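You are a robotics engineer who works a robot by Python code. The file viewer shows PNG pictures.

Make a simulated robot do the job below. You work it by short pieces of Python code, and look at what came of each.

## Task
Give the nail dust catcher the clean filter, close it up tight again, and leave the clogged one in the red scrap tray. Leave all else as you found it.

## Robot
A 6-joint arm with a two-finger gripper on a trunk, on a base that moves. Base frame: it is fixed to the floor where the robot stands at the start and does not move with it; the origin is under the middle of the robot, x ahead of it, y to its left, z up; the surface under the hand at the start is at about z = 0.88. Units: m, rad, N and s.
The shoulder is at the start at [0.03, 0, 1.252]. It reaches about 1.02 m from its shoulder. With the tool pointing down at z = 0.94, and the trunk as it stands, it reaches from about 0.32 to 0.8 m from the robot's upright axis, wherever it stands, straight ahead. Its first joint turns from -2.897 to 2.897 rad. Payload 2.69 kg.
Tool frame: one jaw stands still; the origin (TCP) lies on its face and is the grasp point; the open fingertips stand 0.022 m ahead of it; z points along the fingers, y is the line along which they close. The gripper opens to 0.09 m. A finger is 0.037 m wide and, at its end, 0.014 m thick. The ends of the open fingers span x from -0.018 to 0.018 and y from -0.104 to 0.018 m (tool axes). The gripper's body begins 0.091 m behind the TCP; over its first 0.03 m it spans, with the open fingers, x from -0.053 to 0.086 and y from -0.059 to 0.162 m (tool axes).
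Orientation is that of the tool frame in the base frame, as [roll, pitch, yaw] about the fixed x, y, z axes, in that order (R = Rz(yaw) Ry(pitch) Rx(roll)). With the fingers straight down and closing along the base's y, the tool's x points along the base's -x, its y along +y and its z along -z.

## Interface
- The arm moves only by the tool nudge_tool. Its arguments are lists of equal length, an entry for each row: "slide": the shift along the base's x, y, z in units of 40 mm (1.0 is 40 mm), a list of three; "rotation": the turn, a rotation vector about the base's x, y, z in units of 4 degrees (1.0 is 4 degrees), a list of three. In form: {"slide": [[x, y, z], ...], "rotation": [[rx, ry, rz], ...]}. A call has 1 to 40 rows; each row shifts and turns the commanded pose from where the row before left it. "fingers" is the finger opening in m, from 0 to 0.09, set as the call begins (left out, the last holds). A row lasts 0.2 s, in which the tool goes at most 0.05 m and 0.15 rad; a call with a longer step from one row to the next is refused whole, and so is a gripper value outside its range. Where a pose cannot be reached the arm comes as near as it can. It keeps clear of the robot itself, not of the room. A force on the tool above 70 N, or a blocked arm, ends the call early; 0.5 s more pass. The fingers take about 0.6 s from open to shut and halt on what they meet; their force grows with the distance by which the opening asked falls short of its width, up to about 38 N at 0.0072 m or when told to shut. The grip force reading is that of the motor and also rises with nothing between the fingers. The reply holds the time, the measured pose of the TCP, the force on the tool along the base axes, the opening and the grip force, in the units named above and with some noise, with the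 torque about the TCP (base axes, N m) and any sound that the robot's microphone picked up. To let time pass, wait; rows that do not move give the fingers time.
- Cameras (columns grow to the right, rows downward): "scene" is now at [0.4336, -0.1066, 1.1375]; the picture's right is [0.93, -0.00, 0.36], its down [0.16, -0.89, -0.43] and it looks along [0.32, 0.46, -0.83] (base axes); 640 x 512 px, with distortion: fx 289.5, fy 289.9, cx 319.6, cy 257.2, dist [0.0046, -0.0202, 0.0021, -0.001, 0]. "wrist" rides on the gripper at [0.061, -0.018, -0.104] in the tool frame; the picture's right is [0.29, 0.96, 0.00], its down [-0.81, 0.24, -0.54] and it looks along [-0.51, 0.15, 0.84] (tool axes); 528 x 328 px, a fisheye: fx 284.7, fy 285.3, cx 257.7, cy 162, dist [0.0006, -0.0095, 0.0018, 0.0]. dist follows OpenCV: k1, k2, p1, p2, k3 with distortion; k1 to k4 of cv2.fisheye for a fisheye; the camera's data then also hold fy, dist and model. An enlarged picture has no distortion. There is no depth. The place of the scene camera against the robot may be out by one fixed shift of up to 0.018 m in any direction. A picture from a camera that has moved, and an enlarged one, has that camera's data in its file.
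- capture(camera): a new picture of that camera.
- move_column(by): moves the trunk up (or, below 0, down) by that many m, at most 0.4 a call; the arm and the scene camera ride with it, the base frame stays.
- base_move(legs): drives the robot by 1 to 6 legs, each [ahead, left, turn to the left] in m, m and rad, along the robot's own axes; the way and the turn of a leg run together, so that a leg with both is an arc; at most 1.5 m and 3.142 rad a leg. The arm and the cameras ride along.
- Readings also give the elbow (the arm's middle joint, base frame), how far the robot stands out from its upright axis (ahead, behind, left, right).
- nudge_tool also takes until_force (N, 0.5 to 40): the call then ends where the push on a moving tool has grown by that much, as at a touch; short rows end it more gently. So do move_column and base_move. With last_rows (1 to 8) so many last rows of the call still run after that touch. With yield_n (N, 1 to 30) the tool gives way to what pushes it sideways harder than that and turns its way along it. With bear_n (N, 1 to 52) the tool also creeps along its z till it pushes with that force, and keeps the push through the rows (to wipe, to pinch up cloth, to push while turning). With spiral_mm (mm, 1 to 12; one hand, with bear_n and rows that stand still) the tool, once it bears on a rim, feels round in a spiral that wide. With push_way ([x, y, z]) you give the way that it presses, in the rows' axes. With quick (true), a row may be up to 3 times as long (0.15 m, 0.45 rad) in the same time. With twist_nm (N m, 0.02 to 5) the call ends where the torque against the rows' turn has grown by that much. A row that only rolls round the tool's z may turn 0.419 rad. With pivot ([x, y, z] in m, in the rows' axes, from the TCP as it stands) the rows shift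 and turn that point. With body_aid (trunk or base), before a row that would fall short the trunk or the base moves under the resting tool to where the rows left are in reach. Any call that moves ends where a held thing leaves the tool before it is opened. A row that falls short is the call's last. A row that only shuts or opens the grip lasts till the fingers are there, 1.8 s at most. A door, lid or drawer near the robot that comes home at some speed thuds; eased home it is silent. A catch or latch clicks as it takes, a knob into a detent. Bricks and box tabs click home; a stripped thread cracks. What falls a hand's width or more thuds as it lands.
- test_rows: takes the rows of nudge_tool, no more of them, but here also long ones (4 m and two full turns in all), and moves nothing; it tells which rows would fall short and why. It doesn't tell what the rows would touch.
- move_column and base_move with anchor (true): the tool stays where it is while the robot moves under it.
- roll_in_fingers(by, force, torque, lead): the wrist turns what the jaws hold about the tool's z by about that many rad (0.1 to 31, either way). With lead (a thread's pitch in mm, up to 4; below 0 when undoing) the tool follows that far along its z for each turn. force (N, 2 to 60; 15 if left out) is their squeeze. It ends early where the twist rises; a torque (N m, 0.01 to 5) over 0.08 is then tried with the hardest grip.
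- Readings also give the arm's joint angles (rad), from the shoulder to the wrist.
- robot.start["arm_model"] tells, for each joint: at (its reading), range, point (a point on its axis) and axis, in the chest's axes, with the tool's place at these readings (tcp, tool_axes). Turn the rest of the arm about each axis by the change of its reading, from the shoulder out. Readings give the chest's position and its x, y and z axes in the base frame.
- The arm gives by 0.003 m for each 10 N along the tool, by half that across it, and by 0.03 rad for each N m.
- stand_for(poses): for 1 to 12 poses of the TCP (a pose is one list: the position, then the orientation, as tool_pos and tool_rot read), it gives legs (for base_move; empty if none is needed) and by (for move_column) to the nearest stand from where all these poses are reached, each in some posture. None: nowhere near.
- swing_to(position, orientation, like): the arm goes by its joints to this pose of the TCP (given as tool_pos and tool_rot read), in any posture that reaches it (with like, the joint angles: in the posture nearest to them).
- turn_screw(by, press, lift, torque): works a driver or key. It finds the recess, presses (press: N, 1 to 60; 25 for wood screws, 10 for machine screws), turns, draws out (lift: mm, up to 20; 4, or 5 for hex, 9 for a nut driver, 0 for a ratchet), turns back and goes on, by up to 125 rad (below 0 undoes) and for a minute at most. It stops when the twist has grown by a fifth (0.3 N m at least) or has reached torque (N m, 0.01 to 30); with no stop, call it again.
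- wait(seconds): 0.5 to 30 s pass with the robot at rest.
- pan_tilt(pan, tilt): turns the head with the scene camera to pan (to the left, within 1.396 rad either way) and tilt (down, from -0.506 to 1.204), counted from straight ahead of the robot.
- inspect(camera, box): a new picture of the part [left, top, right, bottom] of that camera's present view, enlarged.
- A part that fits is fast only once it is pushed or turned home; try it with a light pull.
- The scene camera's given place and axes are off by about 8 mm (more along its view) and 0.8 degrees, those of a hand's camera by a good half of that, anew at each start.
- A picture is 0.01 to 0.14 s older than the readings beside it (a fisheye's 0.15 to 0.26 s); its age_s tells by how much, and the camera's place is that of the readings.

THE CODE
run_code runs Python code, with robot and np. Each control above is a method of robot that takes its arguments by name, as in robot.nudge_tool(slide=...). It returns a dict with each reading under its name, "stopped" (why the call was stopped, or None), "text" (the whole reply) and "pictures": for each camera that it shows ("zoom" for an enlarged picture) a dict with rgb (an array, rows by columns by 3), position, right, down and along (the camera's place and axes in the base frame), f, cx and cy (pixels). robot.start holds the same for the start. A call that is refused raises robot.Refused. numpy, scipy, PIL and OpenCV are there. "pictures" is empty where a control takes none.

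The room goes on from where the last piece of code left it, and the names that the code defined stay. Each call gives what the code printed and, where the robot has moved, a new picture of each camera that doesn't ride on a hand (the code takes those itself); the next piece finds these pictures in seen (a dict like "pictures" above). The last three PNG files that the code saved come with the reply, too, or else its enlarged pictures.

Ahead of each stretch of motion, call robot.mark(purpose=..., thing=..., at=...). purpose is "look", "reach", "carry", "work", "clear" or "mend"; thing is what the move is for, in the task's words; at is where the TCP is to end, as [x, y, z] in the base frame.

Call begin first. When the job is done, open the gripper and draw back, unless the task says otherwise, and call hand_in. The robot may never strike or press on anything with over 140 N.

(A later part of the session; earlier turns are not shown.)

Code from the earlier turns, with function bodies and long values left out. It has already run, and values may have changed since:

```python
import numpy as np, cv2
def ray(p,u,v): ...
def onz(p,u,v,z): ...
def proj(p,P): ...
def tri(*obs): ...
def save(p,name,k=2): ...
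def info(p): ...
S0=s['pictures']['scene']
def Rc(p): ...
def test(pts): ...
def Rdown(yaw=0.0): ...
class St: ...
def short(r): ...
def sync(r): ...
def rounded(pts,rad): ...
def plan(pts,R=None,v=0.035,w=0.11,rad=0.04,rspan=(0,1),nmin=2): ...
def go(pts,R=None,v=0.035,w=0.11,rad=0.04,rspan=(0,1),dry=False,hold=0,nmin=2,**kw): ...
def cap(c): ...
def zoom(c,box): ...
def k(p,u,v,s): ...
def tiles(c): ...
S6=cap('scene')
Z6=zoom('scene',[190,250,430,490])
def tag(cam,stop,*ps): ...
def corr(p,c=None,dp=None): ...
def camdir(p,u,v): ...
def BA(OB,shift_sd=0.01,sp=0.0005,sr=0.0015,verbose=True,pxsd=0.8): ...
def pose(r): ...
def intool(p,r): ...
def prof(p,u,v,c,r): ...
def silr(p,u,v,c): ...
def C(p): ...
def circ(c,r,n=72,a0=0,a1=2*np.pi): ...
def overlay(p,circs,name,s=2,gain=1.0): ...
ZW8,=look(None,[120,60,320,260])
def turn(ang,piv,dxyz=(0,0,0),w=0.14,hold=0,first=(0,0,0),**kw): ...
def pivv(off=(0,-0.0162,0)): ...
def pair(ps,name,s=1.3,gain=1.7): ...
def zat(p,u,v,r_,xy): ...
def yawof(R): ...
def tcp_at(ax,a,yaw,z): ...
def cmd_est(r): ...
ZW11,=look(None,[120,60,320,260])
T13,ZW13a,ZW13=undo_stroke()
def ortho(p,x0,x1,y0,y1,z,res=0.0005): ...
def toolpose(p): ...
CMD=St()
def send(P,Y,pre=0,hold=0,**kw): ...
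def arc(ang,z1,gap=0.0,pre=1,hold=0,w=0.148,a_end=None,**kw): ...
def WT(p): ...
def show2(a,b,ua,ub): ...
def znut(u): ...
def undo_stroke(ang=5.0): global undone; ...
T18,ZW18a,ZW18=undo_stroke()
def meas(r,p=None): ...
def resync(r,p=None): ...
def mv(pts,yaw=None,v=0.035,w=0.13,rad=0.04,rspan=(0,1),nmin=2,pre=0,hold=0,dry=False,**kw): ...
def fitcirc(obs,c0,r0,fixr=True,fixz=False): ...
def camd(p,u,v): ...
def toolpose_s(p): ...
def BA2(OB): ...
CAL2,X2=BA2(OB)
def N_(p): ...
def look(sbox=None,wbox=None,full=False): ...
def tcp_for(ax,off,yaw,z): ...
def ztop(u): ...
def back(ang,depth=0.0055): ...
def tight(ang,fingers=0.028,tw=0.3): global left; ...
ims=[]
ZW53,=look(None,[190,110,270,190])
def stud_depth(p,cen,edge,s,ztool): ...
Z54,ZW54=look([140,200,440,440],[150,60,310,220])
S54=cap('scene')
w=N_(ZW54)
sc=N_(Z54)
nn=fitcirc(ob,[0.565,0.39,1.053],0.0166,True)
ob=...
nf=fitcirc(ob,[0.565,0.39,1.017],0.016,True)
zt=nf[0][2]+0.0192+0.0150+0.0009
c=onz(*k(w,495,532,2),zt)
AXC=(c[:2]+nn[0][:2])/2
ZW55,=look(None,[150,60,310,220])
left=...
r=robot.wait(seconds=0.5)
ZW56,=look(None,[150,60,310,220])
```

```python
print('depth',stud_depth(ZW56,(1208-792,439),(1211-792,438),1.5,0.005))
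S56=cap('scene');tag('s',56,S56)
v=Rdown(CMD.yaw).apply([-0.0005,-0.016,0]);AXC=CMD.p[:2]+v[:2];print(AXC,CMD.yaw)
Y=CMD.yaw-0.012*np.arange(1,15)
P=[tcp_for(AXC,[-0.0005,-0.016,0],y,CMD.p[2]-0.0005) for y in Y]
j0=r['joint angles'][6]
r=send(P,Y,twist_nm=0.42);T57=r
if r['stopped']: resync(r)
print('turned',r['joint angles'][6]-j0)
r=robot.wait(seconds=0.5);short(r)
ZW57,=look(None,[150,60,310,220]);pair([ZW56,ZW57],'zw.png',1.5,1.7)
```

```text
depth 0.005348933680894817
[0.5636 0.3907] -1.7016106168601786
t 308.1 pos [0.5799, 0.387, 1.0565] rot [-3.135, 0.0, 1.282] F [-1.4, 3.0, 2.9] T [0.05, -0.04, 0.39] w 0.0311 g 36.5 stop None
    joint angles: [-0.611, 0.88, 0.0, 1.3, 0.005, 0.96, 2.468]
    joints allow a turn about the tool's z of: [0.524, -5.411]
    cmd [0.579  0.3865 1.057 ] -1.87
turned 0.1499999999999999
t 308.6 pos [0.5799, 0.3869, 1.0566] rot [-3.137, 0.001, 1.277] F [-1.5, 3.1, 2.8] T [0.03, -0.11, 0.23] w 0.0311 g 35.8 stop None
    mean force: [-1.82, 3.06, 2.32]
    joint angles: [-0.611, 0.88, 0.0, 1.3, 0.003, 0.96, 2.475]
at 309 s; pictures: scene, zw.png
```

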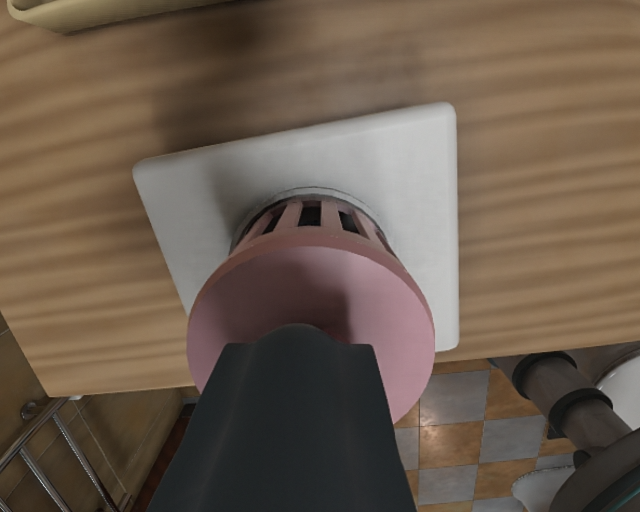

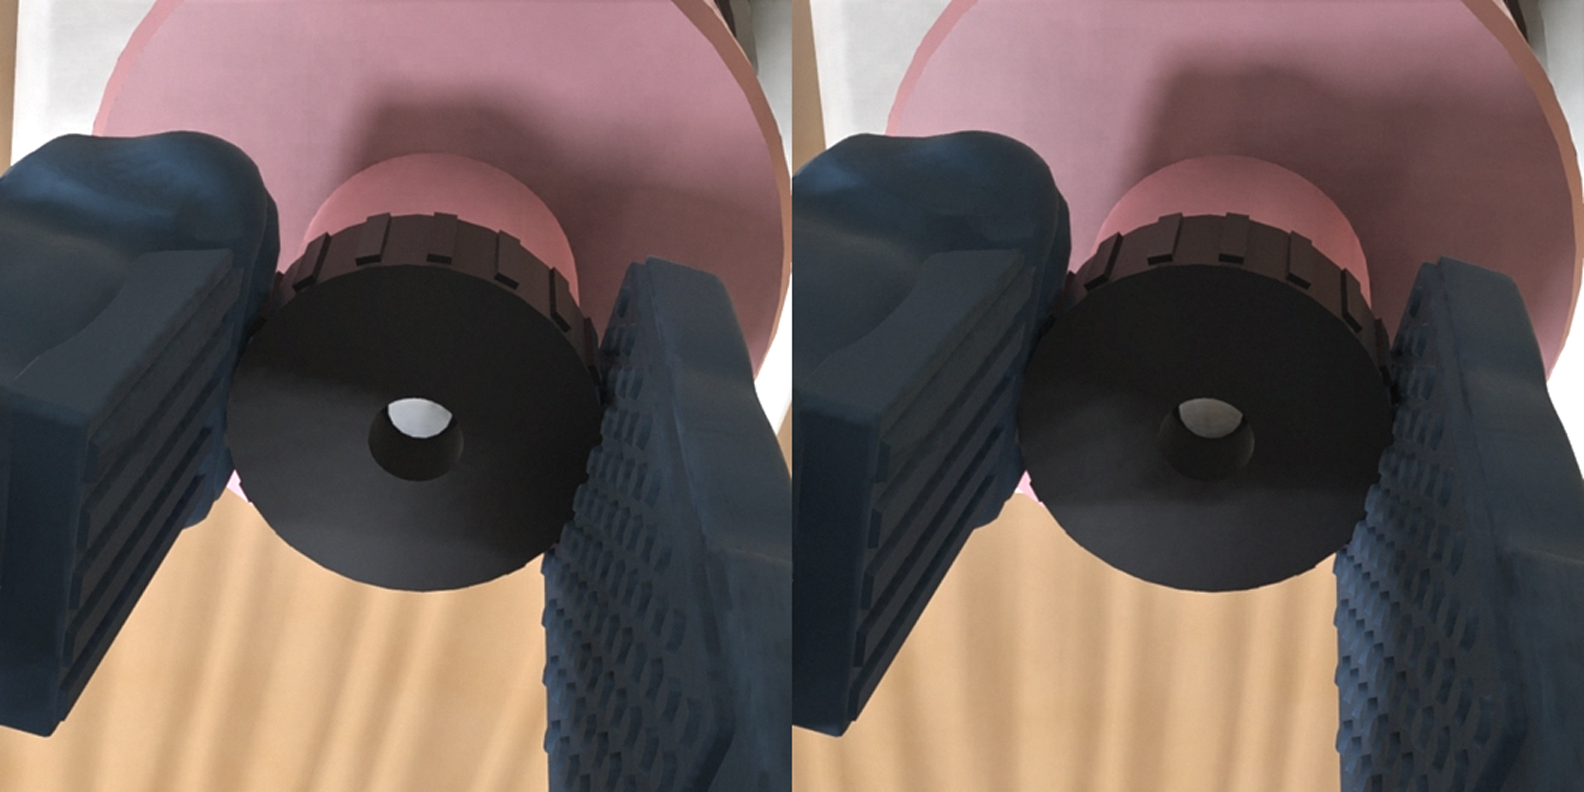

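```python
CMD.p,CMD.yaw=meas(r)
away=Rdown(CMD.yaw).apply([0,0.004,0])
robot.mark(purpose='clear',thing='nail dust catcher',at=[0.50,0.24,1.19])
r=mv([CMD.p+away+[0,0,0.002],CMD.p+away+[0,0,0.09],[0.50,0.24,1.19]],v=0.025,rad=[0.002,0.05],fingers=0.07,pre=3,hold=3);T58=r
S58=cap('scene');tag('s',58,S58);q=C(S58)
uv=proj(q,[[0.564,0.39,0.99],[0.567,0.02,0.92]]);print(uv)
Za=zoom('scene',[max(0,uv[0,0]-100),uv[0,1]-80,max(0,uv[0,0]-100)+200,uv[0,1]+80]);save(Za,'a.png',1.5)
Zb=zoom('scene',[min(440,uv[1,0]-100),uv[1,1]-80,min(440,uv[1,0]-100)+200,uv[1,1]+80]);save(Zb,'b.png',1.5)
save(cap('wrist'),'w.png')
```

```text
t 313.6 pos [0.5008, 0.2399, 1.189] rot [-3.139, 0.002, 1.27] F [-0.2, 0.0, -0.5] T [-0.03, -0.03, 0.02] w 0.0697 g 0.1 stop None
    mean force: [-0.17, -0.07, 0.11]
    joint angles: [-0.471, 0.401, 0.0, 1.775, 0.0, 0.967, 2.344]
    joints allow a turn about the tool's z of: [0.524, -5.236]
    cmd [0.5  0.24 1.19] -1.865
[[106.8209 193.2926]
 [525.5972  58.1211]]
Traceback (most recent call last):
  File "code79", line 9, in <module>
    Zb=zoom('scene',[min(440,uv[1,0]-100),uv[1,1]-80,min(440,uv[1,0]-100)+200,uv[1,1]+80]);save(Zb,'b.png',1.5)
  File "code9", line 50, in zoom
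    def zoom(c,box): return robot.inspect(camera=c,box=[int(b) for b in box])['pictures']['zoom']
                            ~~~~~~~~~~~~~^^^^^^^^^^^^^^^^^^^^^^^^^^^^^^^^^^^^
Refused: -21 is not a number from 0 to 512
at 314 s; pictures: scene, a.png
```

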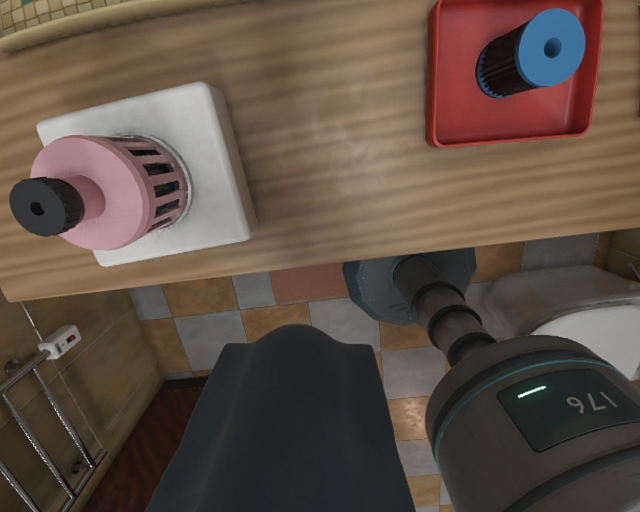

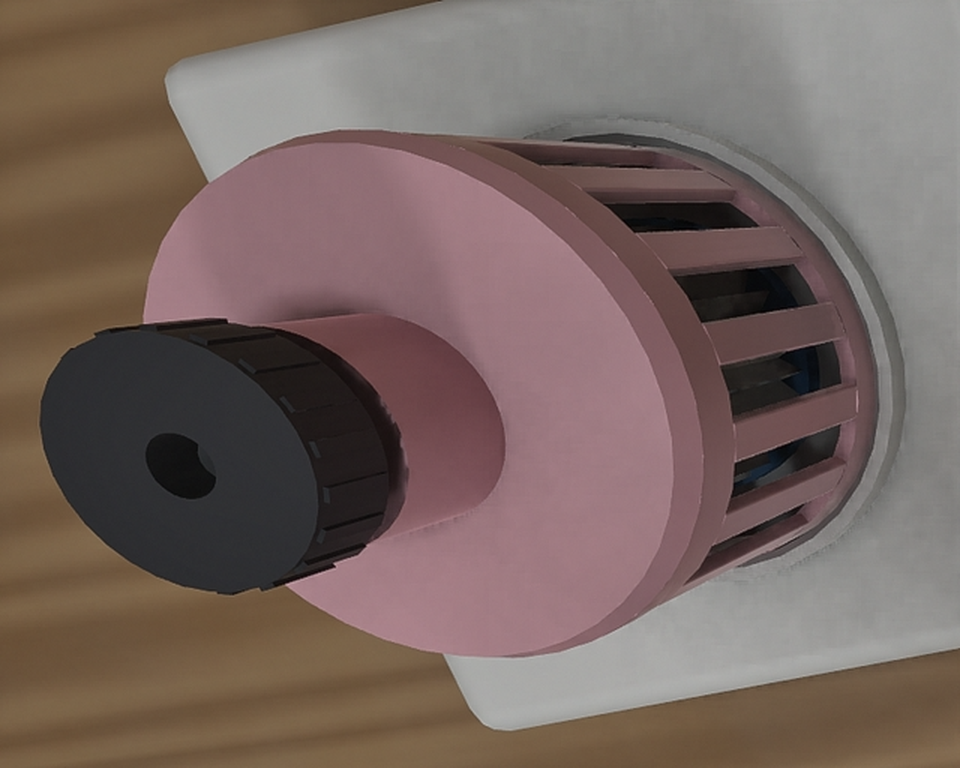

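```python
tag('s',58,Za);q=C(Za)
ob=[k(q,*uv,1.5) for uv in [(41,420),(145,330),(317,495),(220,592),(270,395),(85,520)]]
nn=fitcirc(ob,[0.564,0.39,1.052],0.0166,True);print('nut now',nn);c=nn[0]
print([prof(*k(q,*uv,1.5),c,r_)-c[2] for uv,r_ in [((386,450),0.0166),((403,447),0.016),((504,430),0.016)]])
q6=C(Z6);c6=X2['nut'];print('start',c6,[prof(*k(q6,*uv,2),c6,r_)-c6[2] for uv,r_ in [((647,433),0.0166),((647,419),0.016),((648,313),0.016)]])
for p,a_,b_ in [(S6,(225,170),(430,206)),(S58,(243,241),(108,266))]:
    A_=onz(C(p),*a_,0.935);B_=onz(C(p),*b_,0.935);print(A_,B_,np.degrees(np.arctan2(*(B_-A_)[:2])))
print([onz(C(S58),*uv,0.907) for uv in [(429,147),(589,134)]],[onz(C(S0),*uv,0.907) for uv in [(325,181),(283,322)]])
save(cap('wrist'),'w.png')
```

```text
nut now (array([0.5639, 0.3865, 1.0553, 0.0166]), np.float64(0.0001722097641010112))
[np.float64(-0.012010853808271493), np.float64(-0.01573270175275332), np.float64(-0.03570080118546559)]
start [0.5664 0.3891 1.0526] [np.float64(-0.01281459639961846), np.float64(-0.01588197354405607), np.float64(-0.03619994168027629)]
[0.4789 0.3271 0.935 ] [0.503  0.4744 0.935 ] 9.302122541297887
[0.4838 0.3218 0.935 ] [0.5003 0.4699 0.935 ] 6.368047968147084
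[array([0.5154, 0.1131, 0.907 ]), array([ 0.4819, -0.0482,  0.907 ])] [array([0.516 , 0.1075, 0.907 ]), array([ 0.4802, -0.0467,  0.907 ])]
at 314 s; pictures: w.png
```

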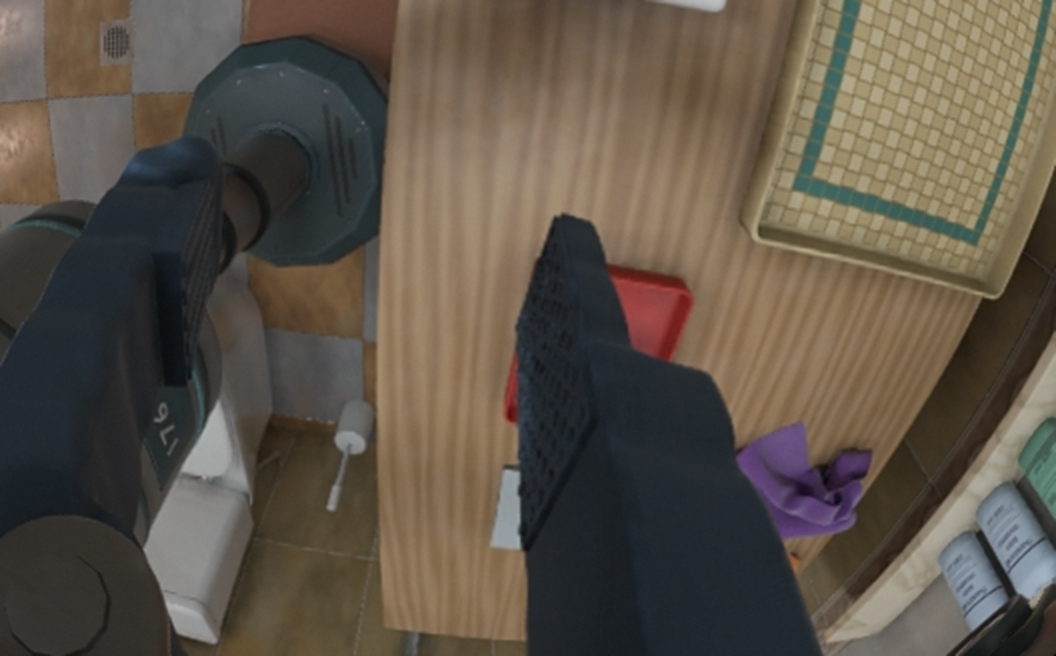

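Request:
hand_in()

```text
Handed in.
```

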